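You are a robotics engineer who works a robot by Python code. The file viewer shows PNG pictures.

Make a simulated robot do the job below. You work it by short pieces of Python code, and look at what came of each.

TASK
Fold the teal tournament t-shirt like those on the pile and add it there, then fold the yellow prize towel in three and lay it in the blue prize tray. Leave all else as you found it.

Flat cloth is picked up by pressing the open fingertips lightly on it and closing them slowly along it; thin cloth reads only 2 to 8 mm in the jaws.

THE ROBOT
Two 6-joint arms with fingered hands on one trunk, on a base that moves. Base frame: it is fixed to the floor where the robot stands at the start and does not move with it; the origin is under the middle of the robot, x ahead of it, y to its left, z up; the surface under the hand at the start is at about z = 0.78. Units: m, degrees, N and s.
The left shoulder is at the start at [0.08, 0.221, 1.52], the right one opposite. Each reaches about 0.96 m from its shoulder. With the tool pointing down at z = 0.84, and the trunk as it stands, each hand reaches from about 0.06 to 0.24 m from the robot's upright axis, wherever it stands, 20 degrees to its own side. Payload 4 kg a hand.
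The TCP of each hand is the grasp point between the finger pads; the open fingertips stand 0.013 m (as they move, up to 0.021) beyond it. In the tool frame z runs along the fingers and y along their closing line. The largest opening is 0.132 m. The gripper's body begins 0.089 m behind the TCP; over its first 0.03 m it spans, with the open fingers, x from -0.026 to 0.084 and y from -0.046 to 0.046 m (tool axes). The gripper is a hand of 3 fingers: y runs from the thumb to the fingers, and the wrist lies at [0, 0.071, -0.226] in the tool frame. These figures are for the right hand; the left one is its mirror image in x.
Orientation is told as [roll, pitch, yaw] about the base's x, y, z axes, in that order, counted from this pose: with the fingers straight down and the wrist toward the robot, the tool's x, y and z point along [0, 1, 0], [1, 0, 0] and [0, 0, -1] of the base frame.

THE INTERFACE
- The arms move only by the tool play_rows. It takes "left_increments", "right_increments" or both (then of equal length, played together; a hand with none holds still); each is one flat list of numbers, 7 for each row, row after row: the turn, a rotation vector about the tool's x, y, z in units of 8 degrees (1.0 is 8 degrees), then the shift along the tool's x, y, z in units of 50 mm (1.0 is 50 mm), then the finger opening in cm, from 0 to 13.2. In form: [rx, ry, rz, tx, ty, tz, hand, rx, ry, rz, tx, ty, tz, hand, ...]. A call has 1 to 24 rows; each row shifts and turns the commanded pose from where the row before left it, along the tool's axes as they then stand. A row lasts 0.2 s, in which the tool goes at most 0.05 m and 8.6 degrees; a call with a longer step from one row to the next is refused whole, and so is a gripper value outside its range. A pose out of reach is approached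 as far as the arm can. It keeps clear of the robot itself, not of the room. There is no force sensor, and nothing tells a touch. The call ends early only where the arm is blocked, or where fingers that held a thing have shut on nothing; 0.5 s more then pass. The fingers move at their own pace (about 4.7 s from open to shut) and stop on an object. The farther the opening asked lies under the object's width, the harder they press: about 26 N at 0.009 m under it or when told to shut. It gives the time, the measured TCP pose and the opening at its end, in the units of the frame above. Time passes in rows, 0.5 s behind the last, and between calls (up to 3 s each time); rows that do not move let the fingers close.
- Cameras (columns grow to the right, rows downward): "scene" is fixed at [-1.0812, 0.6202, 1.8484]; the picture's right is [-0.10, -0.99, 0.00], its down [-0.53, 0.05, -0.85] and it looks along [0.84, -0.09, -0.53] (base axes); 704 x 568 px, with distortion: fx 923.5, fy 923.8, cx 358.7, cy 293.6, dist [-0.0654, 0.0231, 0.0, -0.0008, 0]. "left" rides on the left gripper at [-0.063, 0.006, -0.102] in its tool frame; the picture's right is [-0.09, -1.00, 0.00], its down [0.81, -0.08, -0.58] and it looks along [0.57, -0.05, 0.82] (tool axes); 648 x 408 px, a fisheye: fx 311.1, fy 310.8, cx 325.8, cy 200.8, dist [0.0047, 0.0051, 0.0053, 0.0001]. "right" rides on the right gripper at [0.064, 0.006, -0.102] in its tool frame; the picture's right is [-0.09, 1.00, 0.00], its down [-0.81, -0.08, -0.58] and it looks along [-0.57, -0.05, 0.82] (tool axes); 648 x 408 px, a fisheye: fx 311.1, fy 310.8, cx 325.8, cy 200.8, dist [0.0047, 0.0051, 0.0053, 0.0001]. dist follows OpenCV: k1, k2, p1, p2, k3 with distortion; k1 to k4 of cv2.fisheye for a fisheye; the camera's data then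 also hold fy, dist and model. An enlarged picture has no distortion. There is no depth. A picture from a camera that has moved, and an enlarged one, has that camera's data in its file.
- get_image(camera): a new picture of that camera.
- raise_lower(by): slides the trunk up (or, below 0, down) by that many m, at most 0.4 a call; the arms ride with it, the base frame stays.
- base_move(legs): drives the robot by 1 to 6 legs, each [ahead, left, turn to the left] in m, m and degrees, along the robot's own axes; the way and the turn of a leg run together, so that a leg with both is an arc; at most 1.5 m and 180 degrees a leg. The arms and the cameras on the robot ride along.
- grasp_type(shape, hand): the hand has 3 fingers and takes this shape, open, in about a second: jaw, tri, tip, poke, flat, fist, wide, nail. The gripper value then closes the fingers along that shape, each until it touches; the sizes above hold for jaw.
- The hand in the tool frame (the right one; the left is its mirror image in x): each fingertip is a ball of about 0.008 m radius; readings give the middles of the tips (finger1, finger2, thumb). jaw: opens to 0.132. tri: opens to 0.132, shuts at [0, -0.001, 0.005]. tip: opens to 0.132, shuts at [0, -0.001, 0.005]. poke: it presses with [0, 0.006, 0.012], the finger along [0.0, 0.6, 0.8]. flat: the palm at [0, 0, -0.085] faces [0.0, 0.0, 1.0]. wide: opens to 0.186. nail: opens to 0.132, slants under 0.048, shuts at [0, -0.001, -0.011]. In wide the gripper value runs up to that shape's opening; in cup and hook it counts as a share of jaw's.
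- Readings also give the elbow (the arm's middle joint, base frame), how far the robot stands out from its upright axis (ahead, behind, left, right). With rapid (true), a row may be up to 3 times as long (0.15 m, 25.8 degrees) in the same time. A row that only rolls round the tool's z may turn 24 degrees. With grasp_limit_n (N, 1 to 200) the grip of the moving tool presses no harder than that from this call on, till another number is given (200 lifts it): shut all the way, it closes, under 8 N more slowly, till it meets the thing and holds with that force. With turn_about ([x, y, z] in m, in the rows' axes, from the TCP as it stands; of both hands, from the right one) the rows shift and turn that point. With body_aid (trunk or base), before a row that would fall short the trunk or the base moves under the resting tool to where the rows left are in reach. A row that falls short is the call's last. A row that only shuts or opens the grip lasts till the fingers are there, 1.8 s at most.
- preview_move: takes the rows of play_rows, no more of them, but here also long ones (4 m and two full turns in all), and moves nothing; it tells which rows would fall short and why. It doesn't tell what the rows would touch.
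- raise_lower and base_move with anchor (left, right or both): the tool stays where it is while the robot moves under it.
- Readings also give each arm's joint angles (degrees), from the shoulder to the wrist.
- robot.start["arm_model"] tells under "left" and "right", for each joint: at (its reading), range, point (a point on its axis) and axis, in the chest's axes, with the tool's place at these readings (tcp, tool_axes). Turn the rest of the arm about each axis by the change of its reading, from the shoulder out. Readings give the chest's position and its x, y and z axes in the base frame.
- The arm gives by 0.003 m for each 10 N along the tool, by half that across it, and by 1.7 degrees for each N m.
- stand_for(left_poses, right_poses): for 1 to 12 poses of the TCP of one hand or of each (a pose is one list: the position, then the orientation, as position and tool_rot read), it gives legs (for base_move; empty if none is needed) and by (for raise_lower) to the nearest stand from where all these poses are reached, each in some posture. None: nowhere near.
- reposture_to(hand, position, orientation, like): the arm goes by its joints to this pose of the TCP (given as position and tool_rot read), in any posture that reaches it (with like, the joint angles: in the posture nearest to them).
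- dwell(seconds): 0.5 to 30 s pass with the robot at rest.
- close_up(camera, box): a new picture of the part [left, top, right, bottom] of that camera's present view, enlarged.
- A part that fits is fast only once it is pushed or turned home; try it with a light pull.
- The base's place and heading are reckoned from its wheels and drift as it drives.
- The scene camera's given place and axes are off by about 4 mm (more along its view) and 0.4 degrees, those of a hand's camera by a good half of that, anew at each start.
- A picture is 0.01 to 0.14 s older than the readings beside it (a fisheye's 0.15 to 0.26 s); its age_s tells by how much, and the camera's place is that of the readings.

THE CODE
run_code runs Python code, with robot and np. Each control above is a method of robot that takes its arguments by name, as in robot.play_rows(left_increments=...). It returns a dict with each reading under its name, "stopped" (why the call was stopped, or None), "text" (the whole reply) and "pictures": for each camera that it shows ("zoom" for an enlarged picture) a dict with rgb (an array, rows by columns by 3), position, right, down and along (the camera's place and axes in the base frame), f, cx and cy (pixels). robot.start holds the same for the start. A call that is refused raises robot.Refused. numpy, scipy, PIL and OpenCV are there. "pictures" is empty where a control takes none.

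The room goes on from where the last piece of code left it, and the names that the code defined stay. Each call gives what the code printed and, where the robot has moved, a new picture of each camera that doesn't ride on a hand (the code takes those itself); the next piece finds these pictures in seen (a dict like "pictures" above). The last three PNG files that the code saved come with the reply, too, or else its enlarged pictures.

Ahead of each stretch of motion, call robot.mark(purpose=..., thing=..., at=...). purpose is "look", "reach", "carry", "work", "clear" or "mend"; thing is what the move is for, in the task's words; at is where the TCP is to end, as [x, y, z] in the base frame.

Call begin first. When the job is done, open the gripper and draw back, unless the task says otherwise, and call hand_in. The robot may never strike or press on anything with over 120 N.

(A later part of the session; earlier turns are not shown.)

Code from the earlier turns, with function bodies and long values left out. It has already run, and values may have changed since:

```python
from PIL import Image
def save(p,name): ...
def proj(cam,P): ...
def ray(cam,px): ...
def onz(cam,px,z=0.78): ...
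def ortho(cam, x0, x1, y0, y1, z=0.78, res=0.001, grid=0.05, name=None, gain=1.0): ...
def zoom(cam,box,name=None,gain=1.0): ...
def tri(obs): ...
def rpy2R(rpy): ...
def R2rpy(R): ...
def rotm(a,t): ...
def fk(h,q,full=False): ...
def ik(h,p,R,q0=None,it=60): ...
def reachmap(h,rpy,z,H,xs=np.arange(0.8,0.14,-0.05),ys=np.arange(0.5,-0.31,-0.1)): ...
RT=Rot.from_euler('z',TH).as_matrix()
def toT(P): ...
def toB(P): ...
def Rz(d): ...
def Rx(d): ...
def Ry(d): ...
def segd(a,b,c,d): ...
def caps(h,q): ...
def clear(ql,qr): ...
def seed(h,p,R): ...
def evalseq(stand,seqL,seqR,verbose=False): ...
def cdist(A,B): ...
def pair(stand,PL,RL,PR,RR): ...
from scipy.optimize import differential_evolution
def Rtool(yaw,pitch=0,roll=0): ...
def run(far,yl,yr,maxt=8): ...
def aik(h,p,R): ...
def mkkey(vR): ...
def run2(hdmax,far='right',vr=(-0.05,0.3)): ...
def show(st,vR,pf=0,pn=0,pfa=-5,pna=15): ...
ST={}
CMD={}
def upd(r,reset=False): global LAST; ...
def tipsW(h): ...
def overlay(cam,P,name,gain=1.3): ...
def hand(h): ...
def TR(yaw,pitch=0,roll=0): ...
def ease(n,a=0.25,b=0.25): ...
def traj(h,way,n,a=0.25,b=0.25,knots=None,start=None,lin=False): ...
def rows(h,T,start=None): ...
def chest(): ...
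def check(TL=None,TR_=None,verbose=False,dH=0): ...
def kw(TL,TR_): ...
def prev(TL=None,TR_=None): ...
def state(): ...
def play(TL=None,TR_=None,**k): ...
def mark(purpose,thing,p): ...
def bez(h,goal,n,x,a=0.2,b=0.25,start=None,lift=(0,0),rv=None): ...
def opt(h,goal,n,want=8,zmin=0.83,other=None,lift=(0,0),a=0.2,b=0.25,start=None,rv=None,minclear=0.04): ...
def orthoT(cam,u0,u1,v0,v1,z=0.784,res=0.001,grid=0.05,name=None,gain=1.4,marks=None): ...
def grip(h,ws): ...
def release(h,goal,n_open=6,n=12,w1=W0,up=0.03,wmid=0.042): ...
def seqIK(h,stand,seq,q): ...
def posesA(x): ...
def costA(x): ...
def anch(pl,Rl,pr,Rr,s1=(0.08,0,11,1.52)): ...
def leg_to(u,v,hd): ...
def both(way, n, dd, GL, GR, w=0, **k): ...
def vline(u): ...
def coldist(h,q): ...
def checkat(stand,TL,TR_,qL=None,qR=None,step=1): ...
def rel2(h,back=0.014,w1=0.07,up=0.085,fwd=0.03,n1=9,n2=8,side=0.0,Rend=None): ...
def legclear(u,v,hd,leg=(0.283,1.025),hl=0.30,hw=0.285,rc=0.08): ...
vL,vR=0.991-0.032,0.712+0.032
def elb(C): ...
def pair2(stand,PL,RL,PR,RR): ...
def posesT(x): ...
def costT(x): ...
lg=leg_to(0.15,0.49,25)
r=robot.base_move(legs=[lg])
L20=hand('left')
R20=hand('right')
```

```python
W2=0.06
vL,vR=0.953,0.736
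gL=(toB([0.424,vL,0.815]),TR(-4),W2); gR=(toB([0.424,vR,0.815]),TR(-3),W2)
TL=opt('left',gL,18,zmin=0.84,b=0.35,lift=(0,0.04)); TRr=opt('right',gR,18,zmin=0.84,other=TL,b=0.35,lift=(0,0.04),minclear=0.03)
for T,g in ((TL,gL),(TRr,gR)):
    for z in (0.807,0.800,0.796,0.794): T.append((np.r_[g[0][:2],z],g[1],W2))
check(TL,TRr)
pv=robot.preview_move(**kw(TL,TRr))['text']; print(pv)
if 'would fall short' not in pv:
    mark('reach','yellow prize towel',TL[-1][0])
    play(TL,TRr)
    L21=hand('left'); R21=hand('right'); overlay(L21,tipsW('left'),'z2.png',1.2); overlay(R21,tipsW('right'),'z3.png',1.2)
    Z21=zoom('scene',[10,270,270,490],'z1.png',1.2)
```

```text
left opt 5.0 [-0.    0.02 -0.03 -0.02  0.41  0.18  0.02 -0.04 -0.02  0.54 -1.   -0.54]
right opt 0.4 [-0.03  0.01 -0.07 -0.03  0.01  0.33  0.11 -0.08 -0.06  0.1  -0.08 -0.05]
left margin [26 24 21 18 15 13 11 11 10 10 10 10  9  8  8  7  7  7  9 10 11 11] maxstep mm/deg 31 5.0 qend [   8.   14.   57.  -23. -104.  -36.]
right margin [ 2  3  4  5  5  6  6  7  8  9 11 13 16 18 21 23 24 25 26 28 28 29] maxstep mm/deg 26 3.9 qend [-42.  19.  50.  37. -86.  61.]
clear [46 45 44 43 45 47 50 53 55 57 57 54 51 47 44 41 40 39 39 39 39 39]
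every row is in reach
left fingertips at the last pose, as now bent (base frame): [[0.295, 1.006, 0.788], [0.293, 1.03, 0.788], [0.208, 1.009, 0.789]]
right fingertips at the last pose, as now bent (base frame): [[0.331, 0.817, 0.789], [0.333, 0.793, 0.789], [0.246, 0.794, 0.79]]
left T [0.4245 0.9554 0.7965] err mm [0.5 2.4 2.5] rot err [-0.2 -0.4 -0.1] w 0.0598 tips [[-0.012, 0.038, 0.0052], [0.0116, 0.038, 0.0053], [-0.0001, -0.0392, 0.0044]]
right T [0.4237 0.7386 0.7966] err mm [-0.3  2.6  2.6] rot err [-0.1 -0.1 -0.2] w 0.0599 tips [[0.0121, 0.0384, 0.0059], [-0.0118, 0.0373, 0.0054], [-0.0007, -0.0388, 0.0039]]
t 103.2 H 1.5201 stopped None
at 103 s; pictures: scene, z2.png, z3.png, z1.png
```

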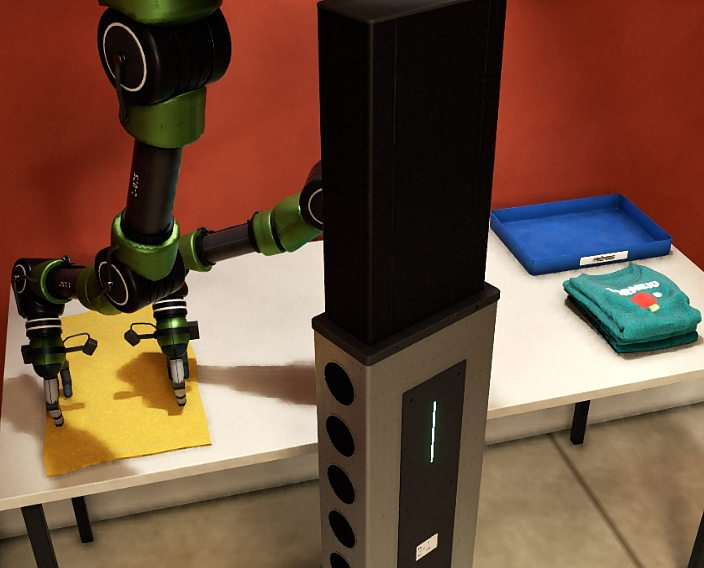

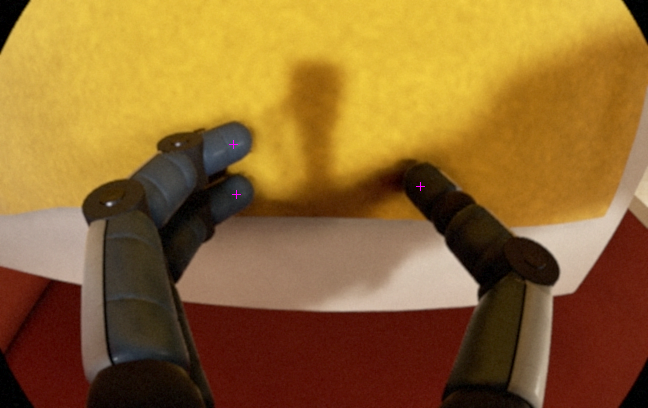

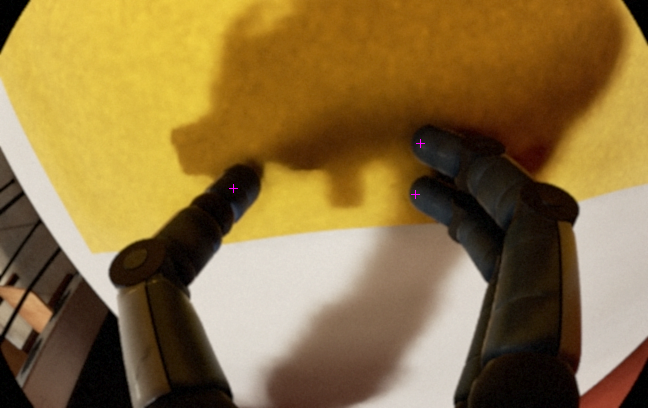

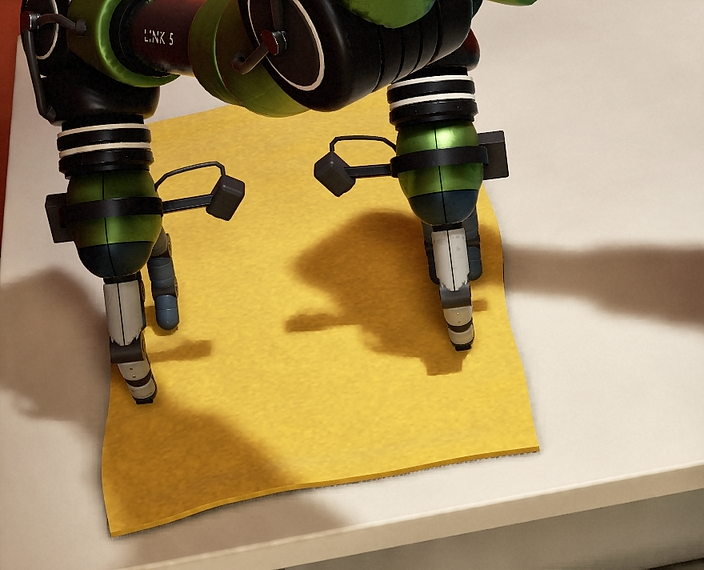

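```python
print(toT(onz(L21,[(605,216)],0.783)),toT(onz(R21,[(93,253)],0.783)))
ws=[0.055,0.05,0.045,0.04,0.035,0.03,0.025,0.02,0,0,0]
mark('work','yellow prize towel',CMD['left'][0])
play(grip('left',ws),grip('right',ws))
L22=hand('left'); R22=hand('right'); overlay(L22,tipsW('left'),'z2.png',1.2); overlay(R22,tipsW('right'),'z3.png',1.2)
Z22=zoom('scene',[10,270,270,490],'z1.png',1.2)
```

```text
[[0.2435 0.98   0.783 ]] [[0.2631 0.7026 0.783 ]]
left T [0.4249 0.9554 0.7943] err mm [0.9 2.4 0.3] rot err [-0.2 -0.4 -0.1] w 0.015 tips [[-0.0119, 0.01, 0.0032], [0.0121, 0.0084, 0.0018], [0.001, -0.0101, 0.001]]
right T [0.4241 0.74   0.7964] err mm [0.1 4.  2.4] rot err [ 0.  -0.1 -0.2] w 0.0044 tips [[0.0123, 0.006, 0.0054], [-0.0124, 0.0062, 0.0049], [0.0001, -0.0111, 0.0028]]
t 109.1 H 1.5199 stopped None
at 109 s; pictures: scene, z2.png, z3.png, z1.png
```

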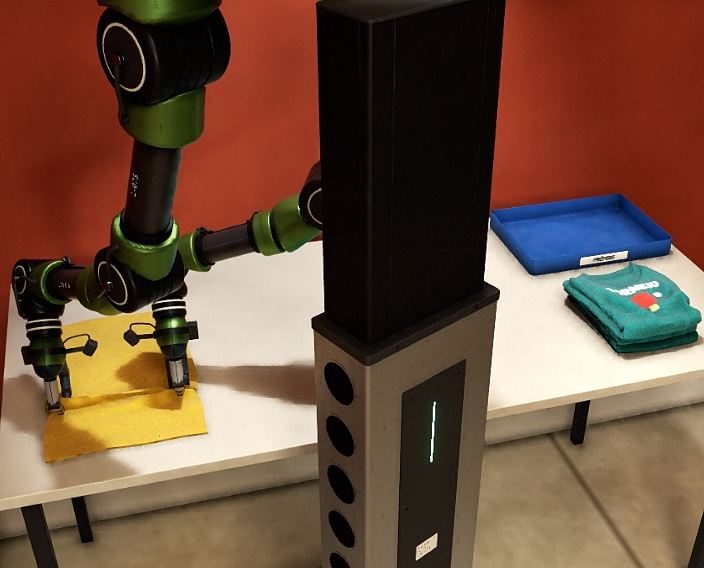

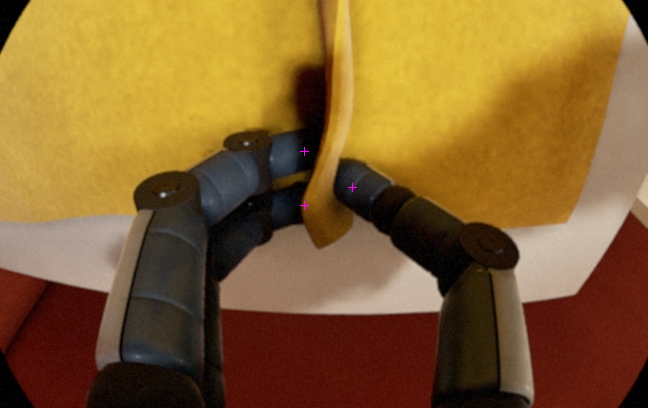

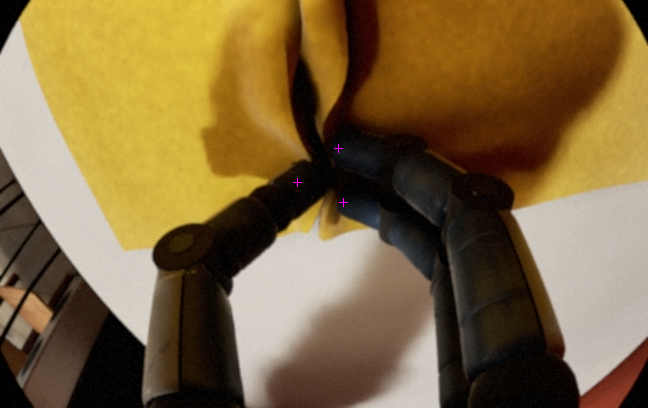

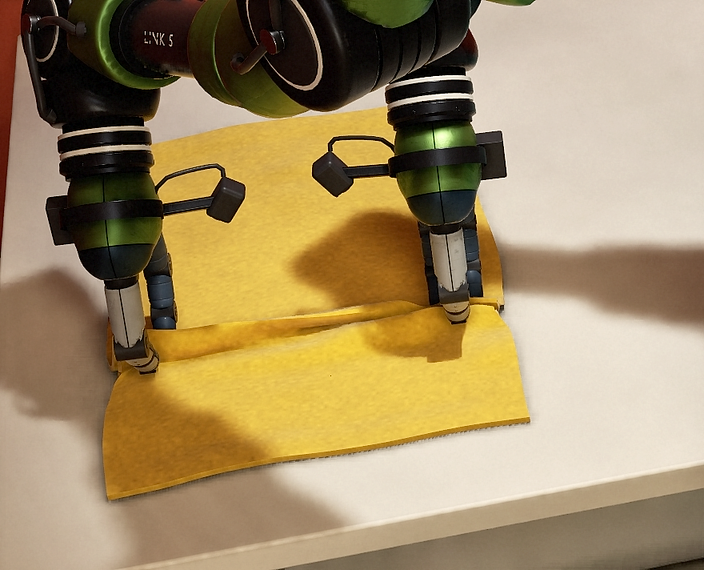

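```python
Za=zoom('right',[240,90,410,260],'z1.png',2.2)
Zb=zoom('scene',[135,350,215,420],'z2.png',1.5)
```

```text
at 109 s; pictures: z1.png, z2.png
```

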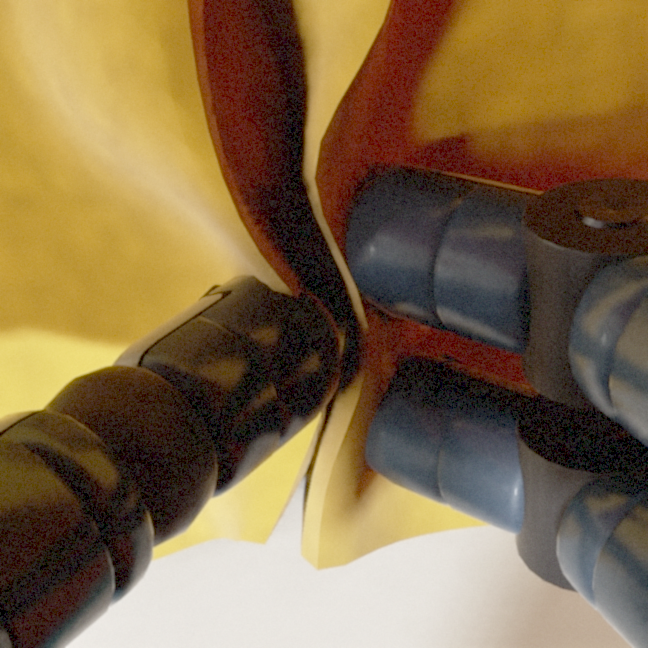

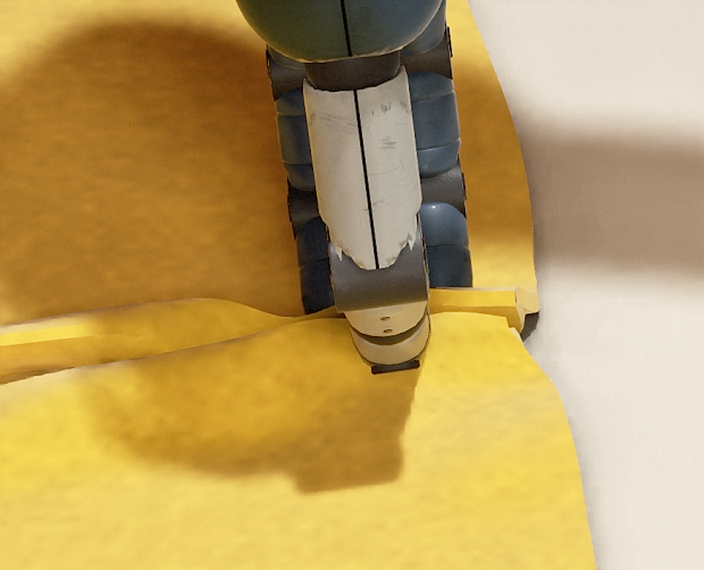

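```python
mark('mend','yellow prize towel',CMD['right'][0])
p,R,_=CMD['right']; p2=p+[0,0,0.0007]
play(None,[(p2,R,w) for w in (0.02,0.036,0.052)])
R23=hand('right'); overlay(R23,tipsW('right'),'z3.png',1.3)
Z23=zoom('scene',[10,270,270,490],'z1.png',1.2)
```

```text
left T [0.4249 0.9554 0.7943] err mm [0.9 2.4 0.3] rot err [-0.2 -0.4 -0.1] w 0.015 tips [[-0.0119, 0.01, 0.0032], [0.0121, 0.0084, 0.0018], [0.001, -0.0101, 0.001]]
right T [0.424  0.7384 0.7954] err mm [-0.   2.4  0.7] rot err [-0.2 -0.1 -0.1] w 0.0238 tips [[0.0123, 0.0152, 0.0043], [-0.0121, 0.0157, 0.0029], [0.0004, -0.0154, 0.0018]]
t 111.8 H 1.52 stopped None
at 112 s; pictures: scene, z3.png, z1.png
```

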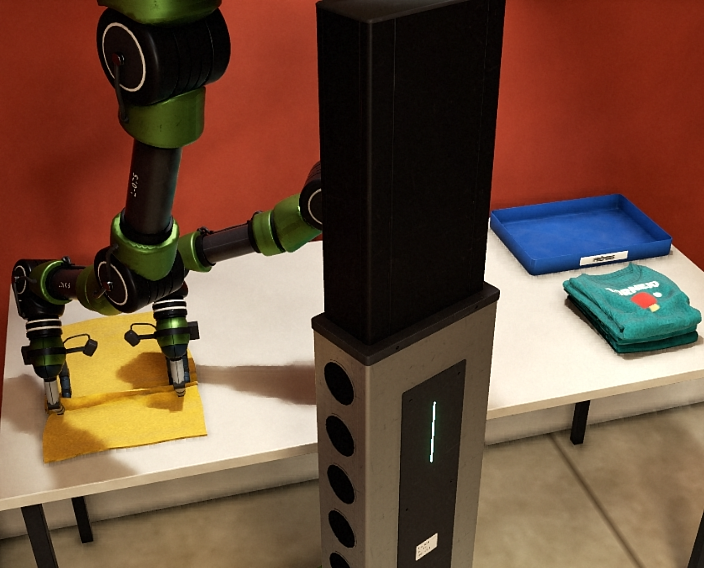

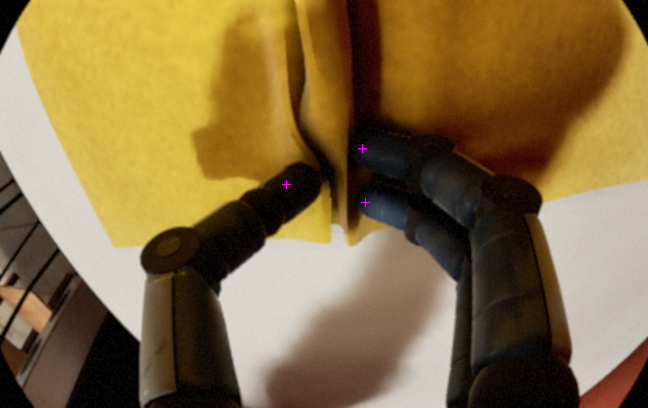

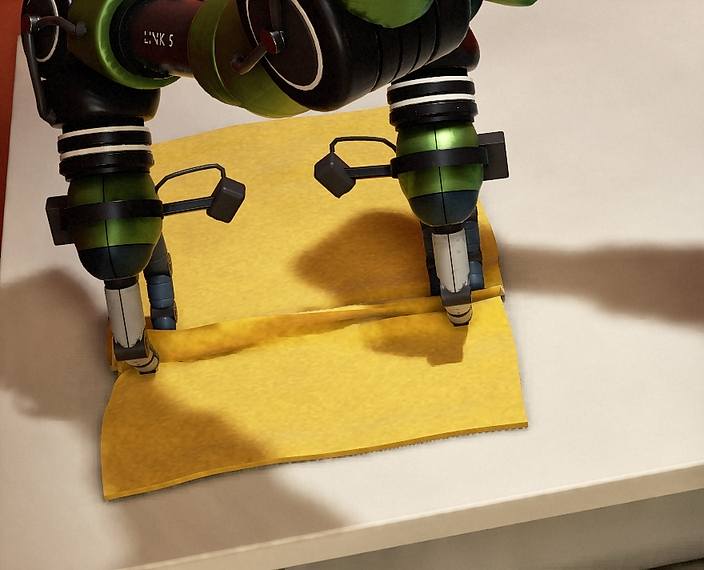

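```python
print(LAST['text'])
R24=hand('right'); overlay(R24,tipsW('right'),'z3.png',1.3)
Za=zoom('right',[220,80,430,270],'z1.png',2.0)
Zb=zoom('scene',[135,350,215,420],'z2.png',1.5)
```

```text
time: 111.8
left_position: [0.2525, 1.0147, 0.7943]
left_tool_rot: [-0.2, -0.4, 5.9]
left_gripper_width: 0.015
left_shape: jaw
left_fingertips: [[-0.0119, 0.01, 0.0032], [0.0121, 0.0084, 0.0018], [0.001, -0.0101, 0.001]]
left_joint angles: [8.4, 12.9, 0.0, 59.1, -23.2, -104.2, -36.4]
left_elbow: [0.091, 0.807, 1.163]
right_position: [0.2893, 0.8008, 0.7954]
right_tool_rot: [-0.2, -0.1, 6.9]
right_gripper_width: 0.0238
right_shape: jaw
right_fingertips: [[0.0123, 0.0152, 0.0043], [-0.0121, 0.0157, 0.0029], [0.0004, -0.0154, 0.0018]]
right_joint angles: [-42.2, 17.8, 0.0, 52.2, 37.1, -86.8, 62.2]
right_elbow: [0.288, 0.508, 1.175]
right joints allow a turn about the tool's z of: [90.0, -250.0]
trunk travel left (down, up): [-0.773, 0.067]
robot x, y, heading: [0.0619, 0.497, 34.7]
stands out: [0.57, 0.29, 0.36, 0.32]
chest position: [0.0639, 0.4997, 1.52]
chest axes: [[0.823, 0.5681, -0.0016], [-0.5681, 0.823, -0.0005], [0.001, 0.0014, 1.0]]
at 112 s; pictures: z3.png, z1.png, z2.png
```

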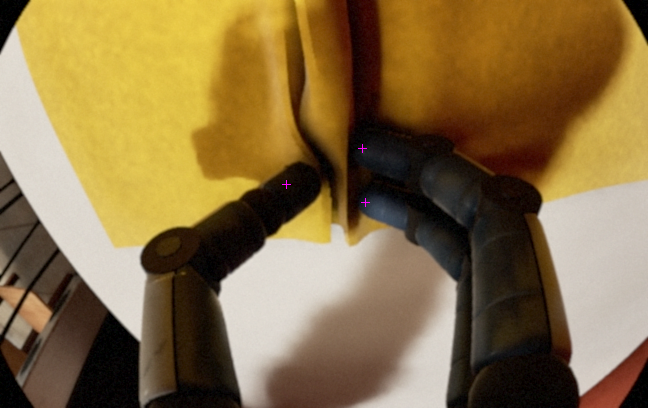

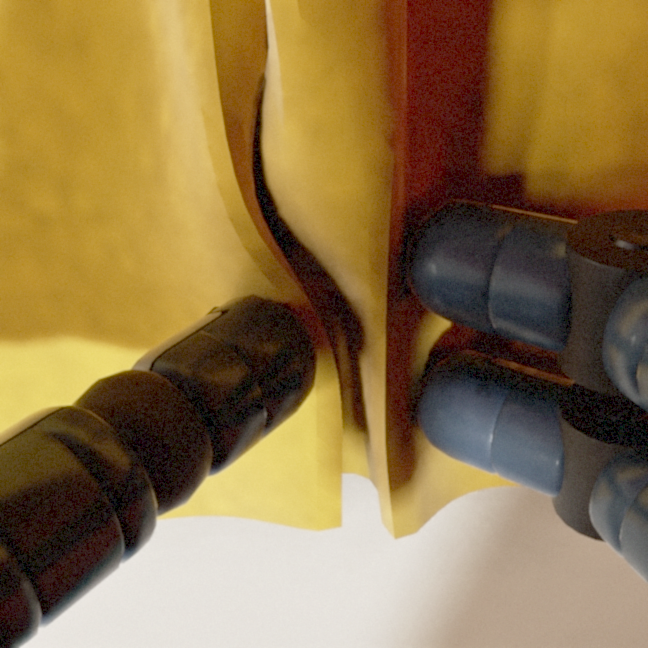

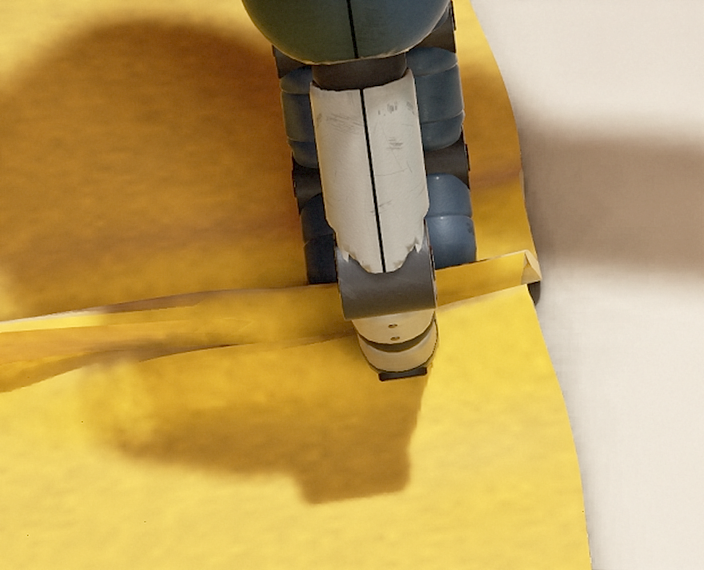

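```python
p,R,_=CMD['right']
play(None,[(p+[0,0,0.004],R,0.05),(p+[0,0,0.009],R,0.05),(p+[0,0,0.012],R,0.05),(p+[0,0,0.012],R,0.05)])
R25=hand('right'); overlay(R25,tipsW('right'),'z3.png',1.3)
Z25=zoom('scene',[10,270,270,490],'z1.png',1.2)
Zb=zoom('scene',[135,350,215,420],'z2.png',1.5)
```

```text
left T [0.4249 0.9555 0.7943] err mm [0.9 2.5 0.3] rot err [-0.2 -0.4 -0.1] w 0.0148 tips [[-0.0119, 0.01, 0.0032], [0.0121, 0.0084, 0.0018], [0.001, -0.0101, 0.001]]
right T [0.4235 0.7383 0.8065] err mm [-0.5  2.3 -0.2] rot err [-0.2 -0.1 -0.1] w 0.0508 tips [[0.0121, 0.0325, 0.0058], [-0.0122, 0.0335, 0.0052], [0.0002, -0.0335, 0.003]]
t 113.7 H 1.5199 stopped None
at 114 s; pictures: scene, z3.png, z1.png, z2.png
```

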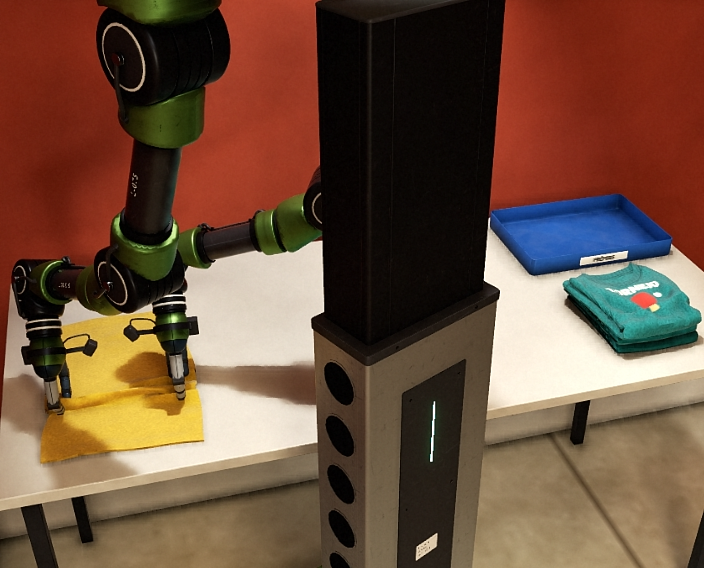

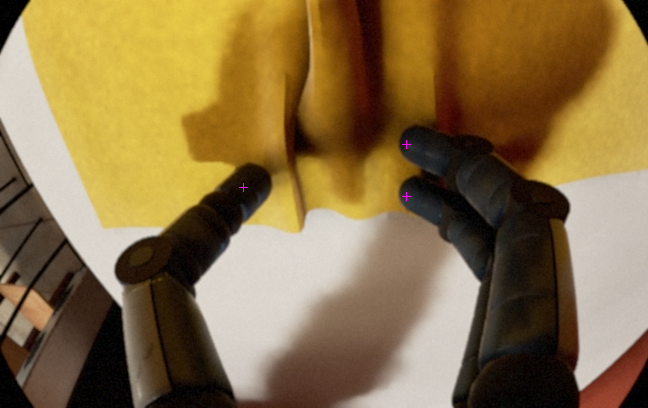

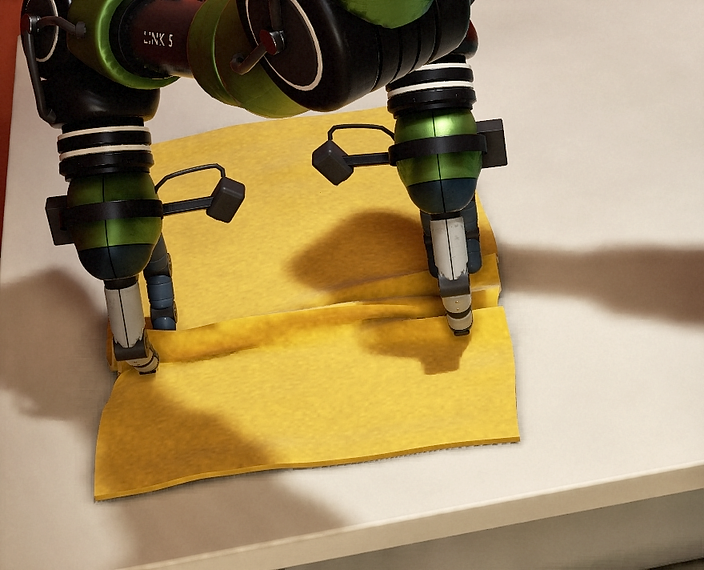

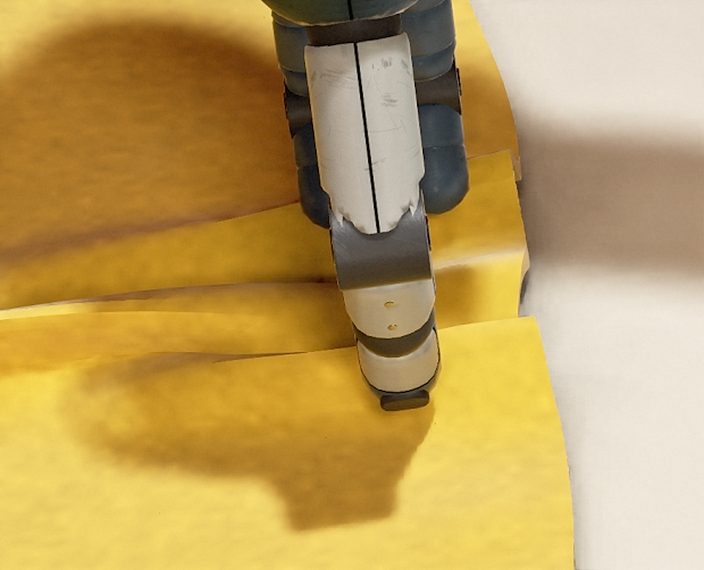

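```python
a=orthoT(R25,0.24,0.56,0.67,0.87,z=0.787,res=0.0005,gain=1.2,marks=toT(tipsW('right')),grid=0.02)
b=orthoT(Z25,0.24,0.56,0.67,1.03,z=0.787,res=0.0005,gain=1.0,grid=0.02)
Image.fromarray(np.hstack([b,a])).save('z1.png')
```

```text
at 114 s; pictures: z1.png
```

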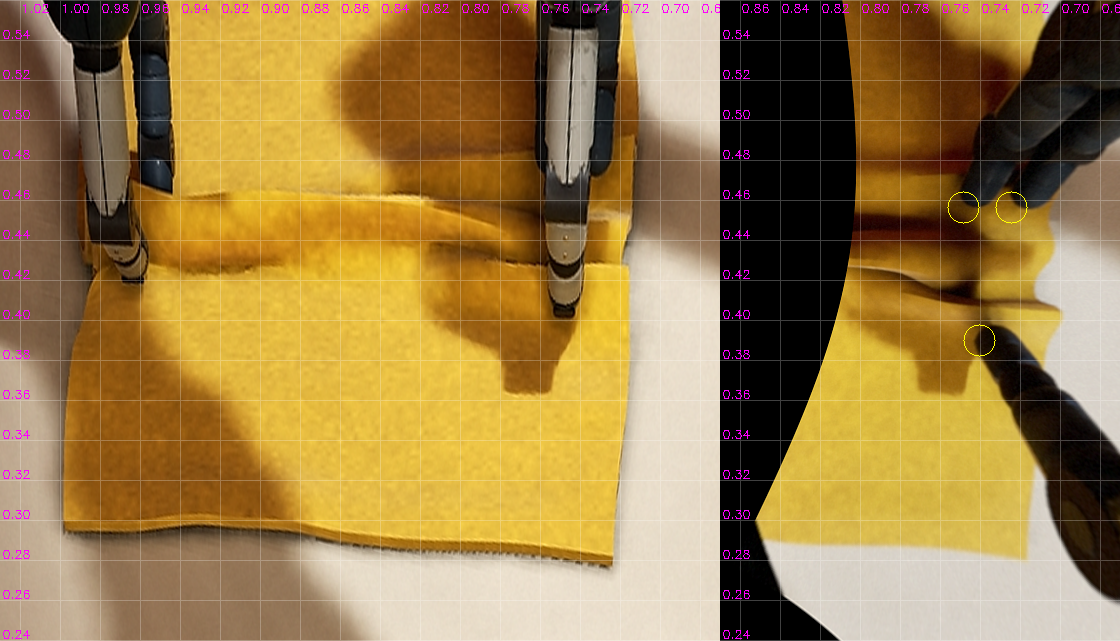

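```python
p,R,_=CMD['right']; c0=toT(p)
T=[(toB([u,c0[1],z]),R,0.048) for u,z in ((0.431,0.8055),(0.435,0.802),(0.435,0.798),(0.435,0.7948))]
ws=[0.043,0.038,0.033,0.028,0.023,0.018]
for i,w in enumerate(ws): T.append((toB([0.435-0.0006*(i+1),c0[1],0.7948]),R,w))
T+= [(T[-1][0],R,0)]*3
mark('mend','yellow prize towel',T[-1][0])
play(None,T)
R26=hand('right'); overlay(R26,tipsW('right'),'z3.png',1.3)
Z26=zoom('scene',[10,270,270,490],'z1.png',1.2)
Za=zoom('right',[220,80,430,270],'z2.png',2.0)
```

```text
left T [0.4249 0.9554 0.7943] err mm [0.9 2.4 0.3] rot err [-0.2 -0.4 -0.1] w 0.0146 tips [[-0.0117, 0.0093, 0.0023], [0.0121, 0.0084, 0.0018], [0.001, -0.0101, 0.001]]
right T [0.4317 0.7386 0.7965] err mm [0.3 2.6 1.7] rot err [-0.1 -0.1 -0.2] w 0.0146 tips [[0.0125, 0.0107, 0.0033], [-0.0119, 0.0115, 0.0034], [-0.0004, -0.009, 0.0011]]
t 118.3 H 1.52 stopped None
at 118 s; pictures: scene, z3.png, z1.png, z2.png
```

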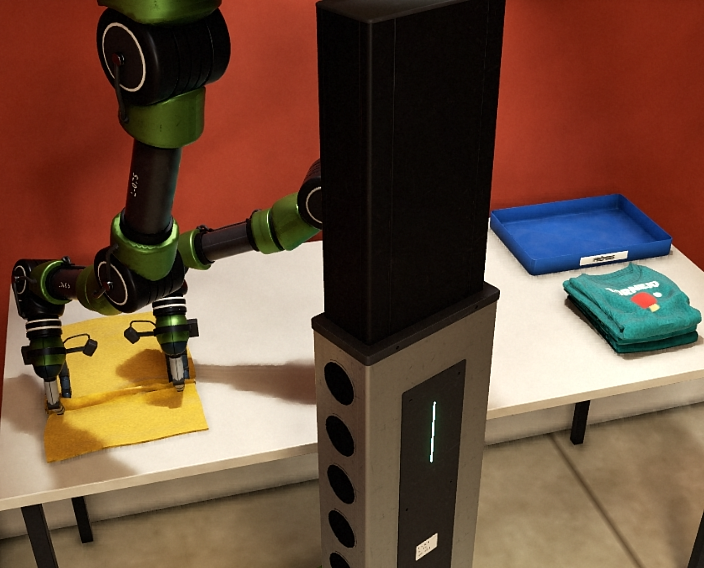

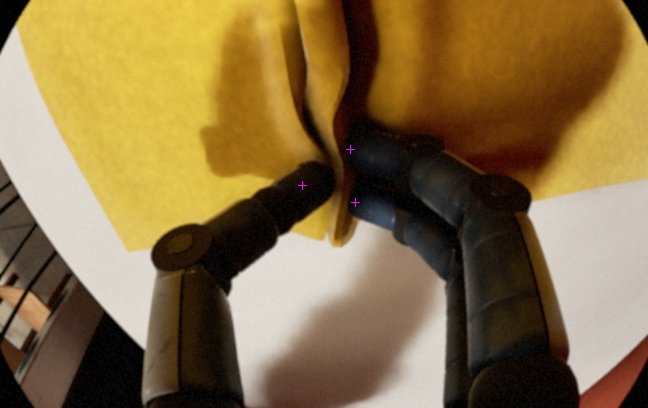

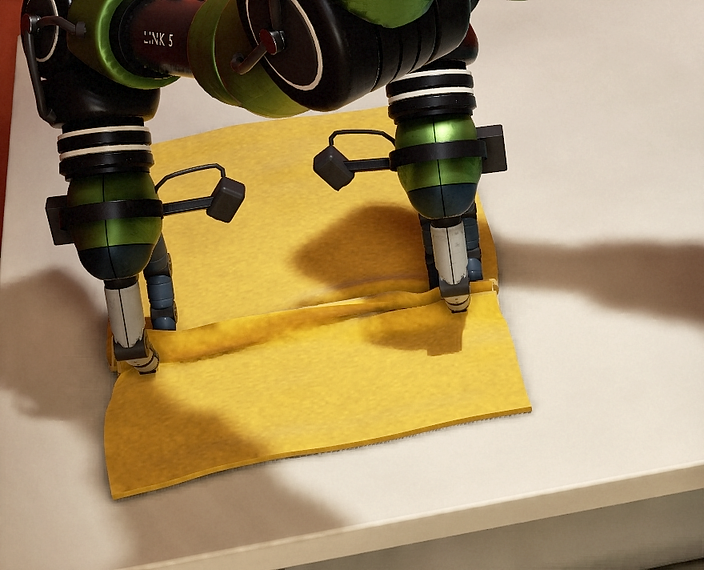

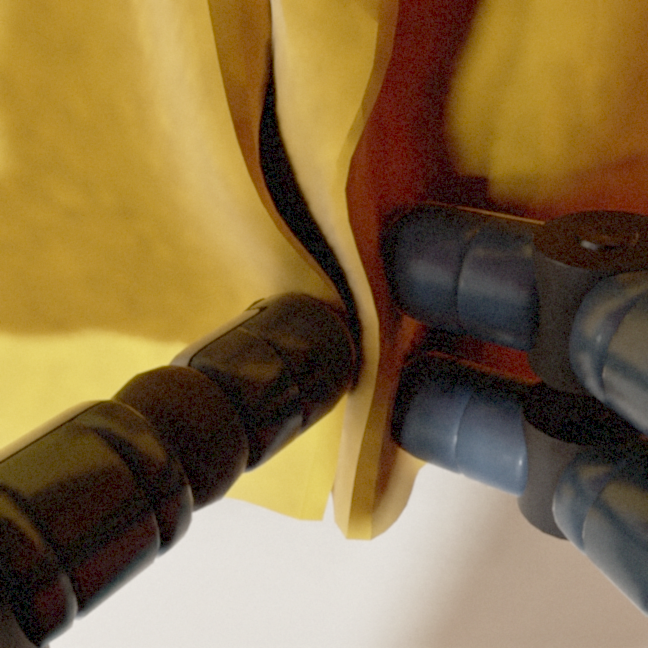

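```python
GL=RT.T@CMD['left'][1]; GR=RT.T@CMD['right'][1]; vc2=(vL+vR)/2; d2=(vL-vR)/2+0.0005
TL,TRr=both([(0.44,vc2,0.84,6,0),(0.495,vc2,0.948,28,0)],13,d2,GL,GR,a=0.3,b=0.3)
check(TL,TRr)
pv=robot.preview_move(**kw(TL,TRr))['text']; print(pv)
if 'would fall short' not in pv:
    mark('work','yellow prize towel',TL[-1][0])
    play(TL,TRr)
    L27=hand('left'); R27=hand('right'); save(L27,'z2.png'); save(R27,'z3.png')
    Z27=zoom('scene',[0,200,280,450],'z1.png',1.2)
```

```text
left margin [11 10  8  7  6  5  5  5  5  5  5  5  5] maxstep mm/deg 19 3.3 qend [  12.    3.   98.  -10. -110.  -42.]
right margin [28 27 25 23 22 20 19 17 16 15 14 13 13] maxstep mm/deg 19 3.3 qend [ -47.   10.   90.   12. -102.   77.]
clear [40 40 40 40 41 41 41 41 41 41 41 40 40]
every row is in reach
left fingertips at the last pose, as now bent (base frame): [[0.332, 1.016, 0.949], [0.329, 1.039, 0.95], [0.313, 1.026, 0.942]]
right fingertips at the last pose, as now bent (base frame): [[0.369, 0.826, 0.951], [0.372, 0.802, 0.95], [0.352, 0.811, 0.943]]
left T [0.4946 0.9556 0.9472] err mm [-0.4  2.1 -0.8] rot err [-0.3 -0.  -0.1] w 0.0134 tips [[-0.0117, 0.0098, 0.0034], [0.012, 0.0104, 0.003], [0.0, -0.009, -0.0003]]
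right T [0.4951 0.7383 0.9476] err mm [ 0.1  2.8 -0.4] rot err [-0.3 -0.1 -0.1] w 0.0122 tips [[0.0119, 0.0114, 0.0053], [-0.0127, 0.0119, 0.0038], [0.0005, -0.0075, -0.0003]]
t 122.2 H 1.5199 stopped None
at 123 s; pictures: scene, z2.png, z3.png, z1.png
```

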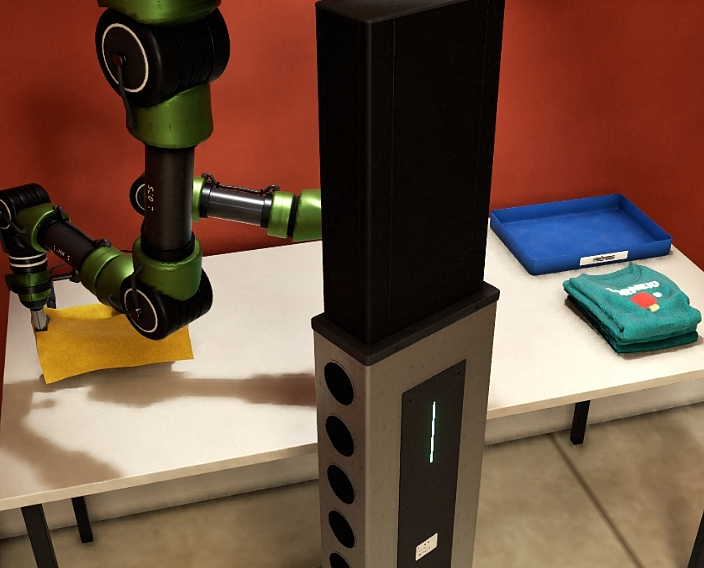

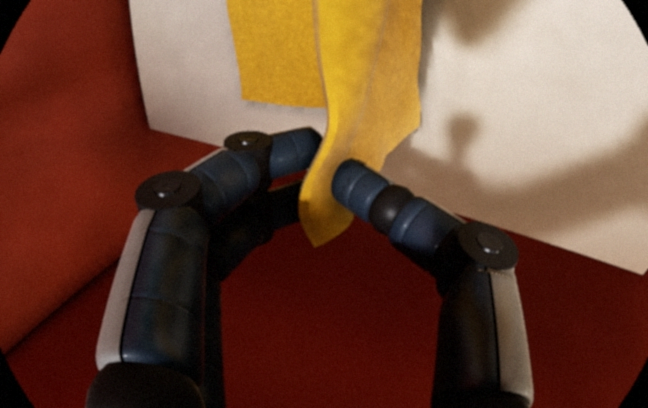

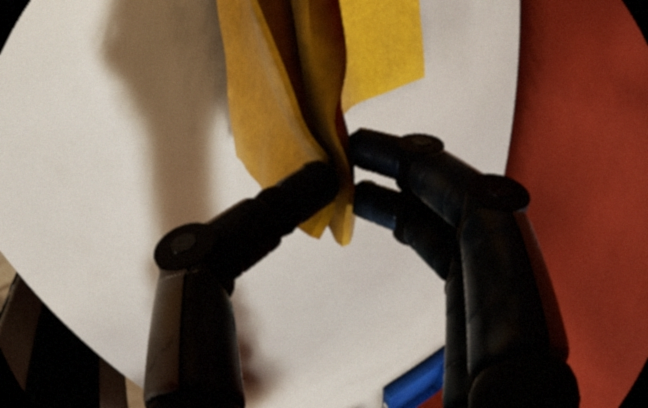

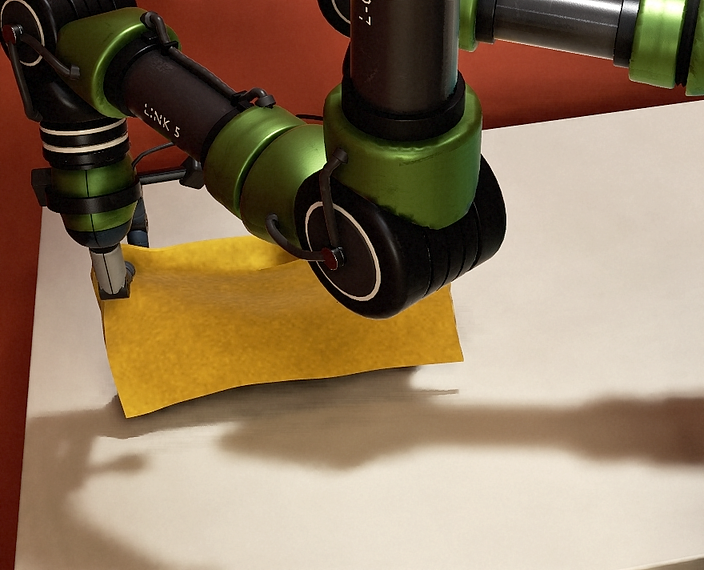

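```python
def shifted(cam,d):
    c=dict(cam); c['position']=np.array(cam['position'])+toB(d); return c
Zs27=shifted(Z27,[-0.004,-0.009,-0.002])
for obs in ([(Zs27,(126,417)),(L27,(420,125))],[(Zs27,(462,361)),(R27,(237,155))]):
    P,e=tri(obs); print(toT(P),np.round(e,1).ravel())
print(toT(onz(L27,[(243,99)],0.783)),toT(onz(R27,[(425,77)],0.783)))
way=[(0.482,vc2,0.928,27,0),(0.44,vc2,0.905,24,0),(0.385,vc2,0.858,16,0),(0.335,vc2,0.806,6,0)]
TL,TRr=both(way,16,d2,GL,GR,a=0.2,b=0.3)
check(TL,TRr)
pv=robot.preview_move(**kw(TL,TRr))['text']; print(pv)
```

```text
[0.4867 0.9744 0.806 ] [ 1.4  0.3 -0.5  1.4]
[0.4821 0.7042 0.8113] [-0.2  0.1  0.1  0.2]
[[0.6879 0.9884 0.783 ]] [[0.7097 0.7132 0.783 ]]
left margin [ 6  7  8  8  9  9  9 10 11 11 12 12 13 13 13 13] maxstep mm/deg 19 2.5 qend [  18.   -3.   81.  -25. -102.  -47.]
right margin [13 15 16 17 19 20 21 23 25 27 28 30 31 32 33 33] maxstep mm/deg 19 2.5 qend [-56.  10.  65.  34. -82.  77.]
clear [40 40 40 40 40 40 40 40 40 40 40 40 40 40 40 40]
every row is in reach
left fingertips at the last pose, as now bent (base frame): [[0.176, 0.988, 0.803], [0.173, 1.012, 0.803], [0.155, 0.998, 0.804]]
right fingertips at the last pose, as now bent (base frame): [[0.213, 0.798, 0.802], [0.216, 0.774, 0.803], [0.195, 0.784, 0.805]]
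at 123 s; pictures: scene
```

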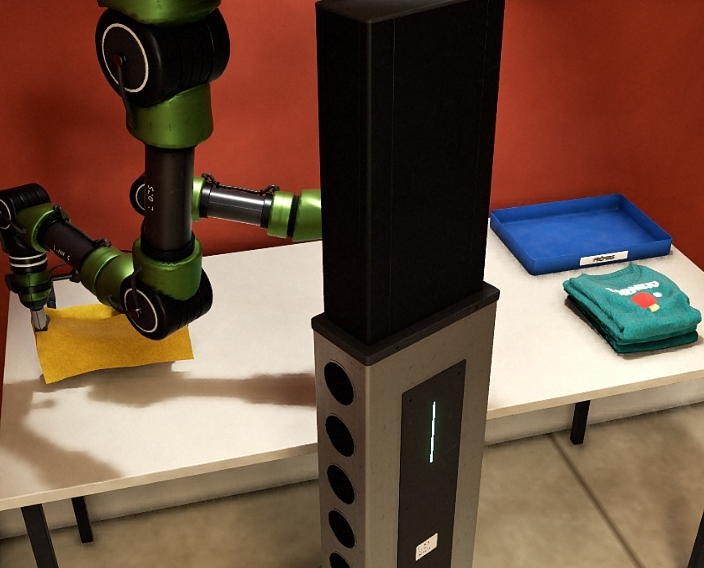

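```python
way=[(0.484,vc2,0.928,27,0),(0.44,vc2,0.905,24,0),(0.383,vc2,0.858,16,0),(0.330,vc2,0.806,6,0)]
TL,TRr=both(way,16,d2,GL,GR,a=0.2,b=0.3)
pv=robot.preview_move(**kw(TL,TRr))['text']; print(pv)
if 'would fall short' not in pv:
    mark('work','yellow prize towel',TL[-1][0])
    play(TL,TRr)
    L28=hand('left'); R28=hand('right'); save(L28,'z2.png'); save(R28,'z3.png')
    Z28=zoom('scene',[0,270,270,490],'z1.png',1.2)
```

```text
every row is in reach
left fingertips at the last pose, as now bent (base frame): [[0.171, 0.987, 0.803], [0.168, 1.011, 0.803], [0.15, 0.997, 0.804]]
right fingertips at the last pose, as now bent (base frame): [[0.208, 0.797, 0.802], [0.211, 0.773, 0.803], [0.19, 0.783, 0.805]]
left T [0.3299 0.955  0.8056] err mm [-0.1  1.5 -0.4] rot err [-0.1 -0.1 -0.2] w 0.013 tips [[-0.0117, 0.0098, 0.0034], [0.012, 0.0088, 0.0033], [-0.001, -0.0093, 0.001]]
right T [0.3304 0.7379 0.806 ] err mm [0.4 2.4 0. ] rot err [-0.   0.1  0. ] w 0.0118 tips [[0.0123, 0.0115, 0.0032], [-0.0118, 0.0112, 0.0042], [-0.0005, -0.0081, 0.0015]]
t 126.1 H 1.52 stopped None
at 126 s; pictures: scene, z2.png, z3.png, z1.png
```

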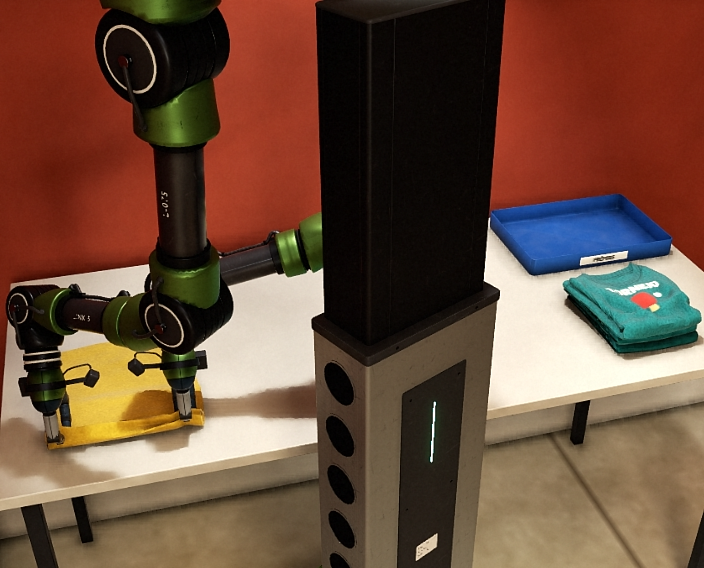

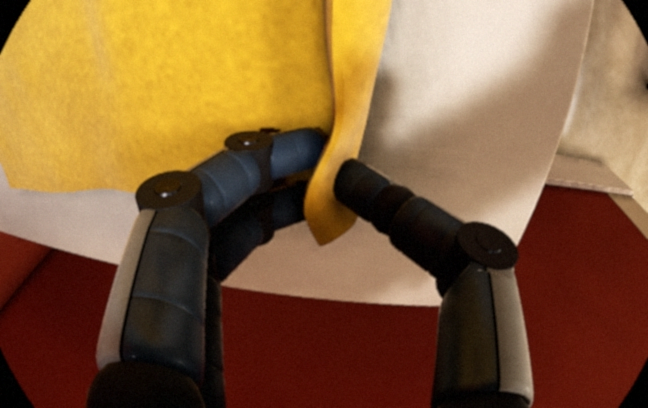

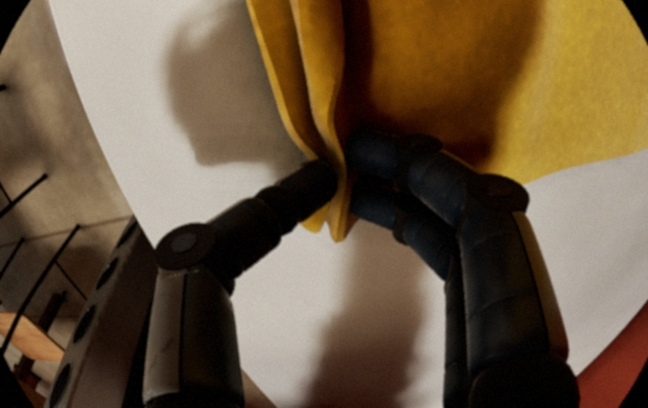

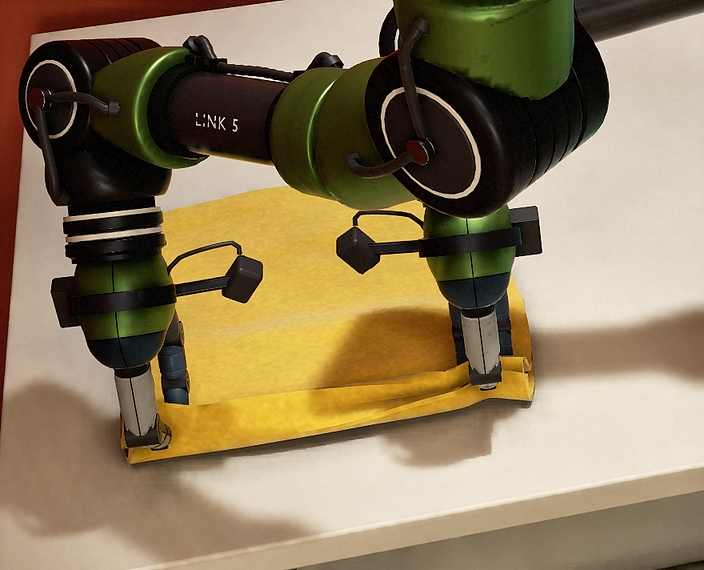

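```python
def rel3(h,goal,back=0.012,wm=0.052,n1=7,n2=10,up=0.035):
    p,R,w=CMD[h]; w=ST[h+'_gripper_width']
    T=[(p+toB([-back*t,0,0.003*t]),R,w+(wm-w)*t) for t in np.linspace(0,1,n1+1)[1:]]
    q=T[-1][0]
    T2=traj(h,[(q+[0,0,up]+0.1*(goal[0]-q)*[1,1,0],R,goal[2]),goal],n2,start=T[-1],a=0.3,b=0.3)
    return T+T2
W3=0.052
TL=rel3('left',(toB([0.475,vL,0.835]),TR(-4,4),W3),up=0.03); TRr=rel3('right',(toB([0.475,vR,0.835]),TR(-3,4),W3),up=0.03)
check(TL,TRr)
pv=robot.preview_move(**kw(TL,TRr))['text']; print(pv)
if 'would fall short' not in pv:
    mark('clear','yellow prize towel',TL[-1][0])
    play(TL,TRr)
    L29=hand('left'); R29=hand('right')
    Z29=zoom('scene',[0,270,270,490],'z1.png',1.2)
    a=orthoT(L29,0.26,0.68,0.84,1.03,z=0.786,res=0.0006,gain=1.1,grid=0.02); b=orthoT(R29,0.26,0.68,0.66,0.85,z=0.786,res=0.0006,gain=1.1,grid=0.02)
    c=orthoT(shifted(Z29,[-0.004,-0.009,-0.002]),0.26,0.68,0.66,1.03,z=0.786,res=0.0006,gain=1.0,grid=0.02)
    Image.fromarray(np.hstack([a,b,c])).save('z2.png')
```

```text
left margin [14 14 14 14 14 14 14 13 10  8  7  6  6  6  6  7  7] maxstep mm/deg 28 0.4 qend [   6.   16.   63.  -21. -108.  -36.]
right margin [34 34 34 34 34 34 34 33 31 28 27 26 24 23 22 21 21] maxstep mm/deg 28 0.4 qend [-38.  17.  60.  33. -94.  63.]
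clear [40 40 40 40 40 40 40 40 40 40 40 40 40 40 40 40 39]
every row is in reach
left fingertips at the last pose, as now bent (base frame): [[0.313, 1.012, 0.832], [0.31, 1.035, 0.832], [0.293, 1.022, 0.833]]
right fingertips at the last pose, as now bent (base frame): [[0.349, 0.822, 0.832], [0.352, 0.798, 0.832], [0.332, 0.808, 0.833]]
left T [0.4742 0.9542 0.8345] err mm [-0.8  1.2 -0.5] rot err [-0.2 -0.1 -0.1] w 0.0511 tips [[-0.0117, 0.0339, 0.0053], [0.0115, 0.0345, 0.0045], [0.0001, -0.035, 0.0041]]
right T [0.474  0.7378 0.8344] err mm [-1.   1.8 -0.6] rot err [-0.1 -0.   0.1] w 0.0509 tips [[0.0127, 0.0334, 0.0052], [-0.0125, 0.0337, 0.0049], [0.0001, -0.0348, 0.0045]]
t 130.0 H 1.5199 stopped None
at 130 s; pictures: scene, z1.png, z2.png
```

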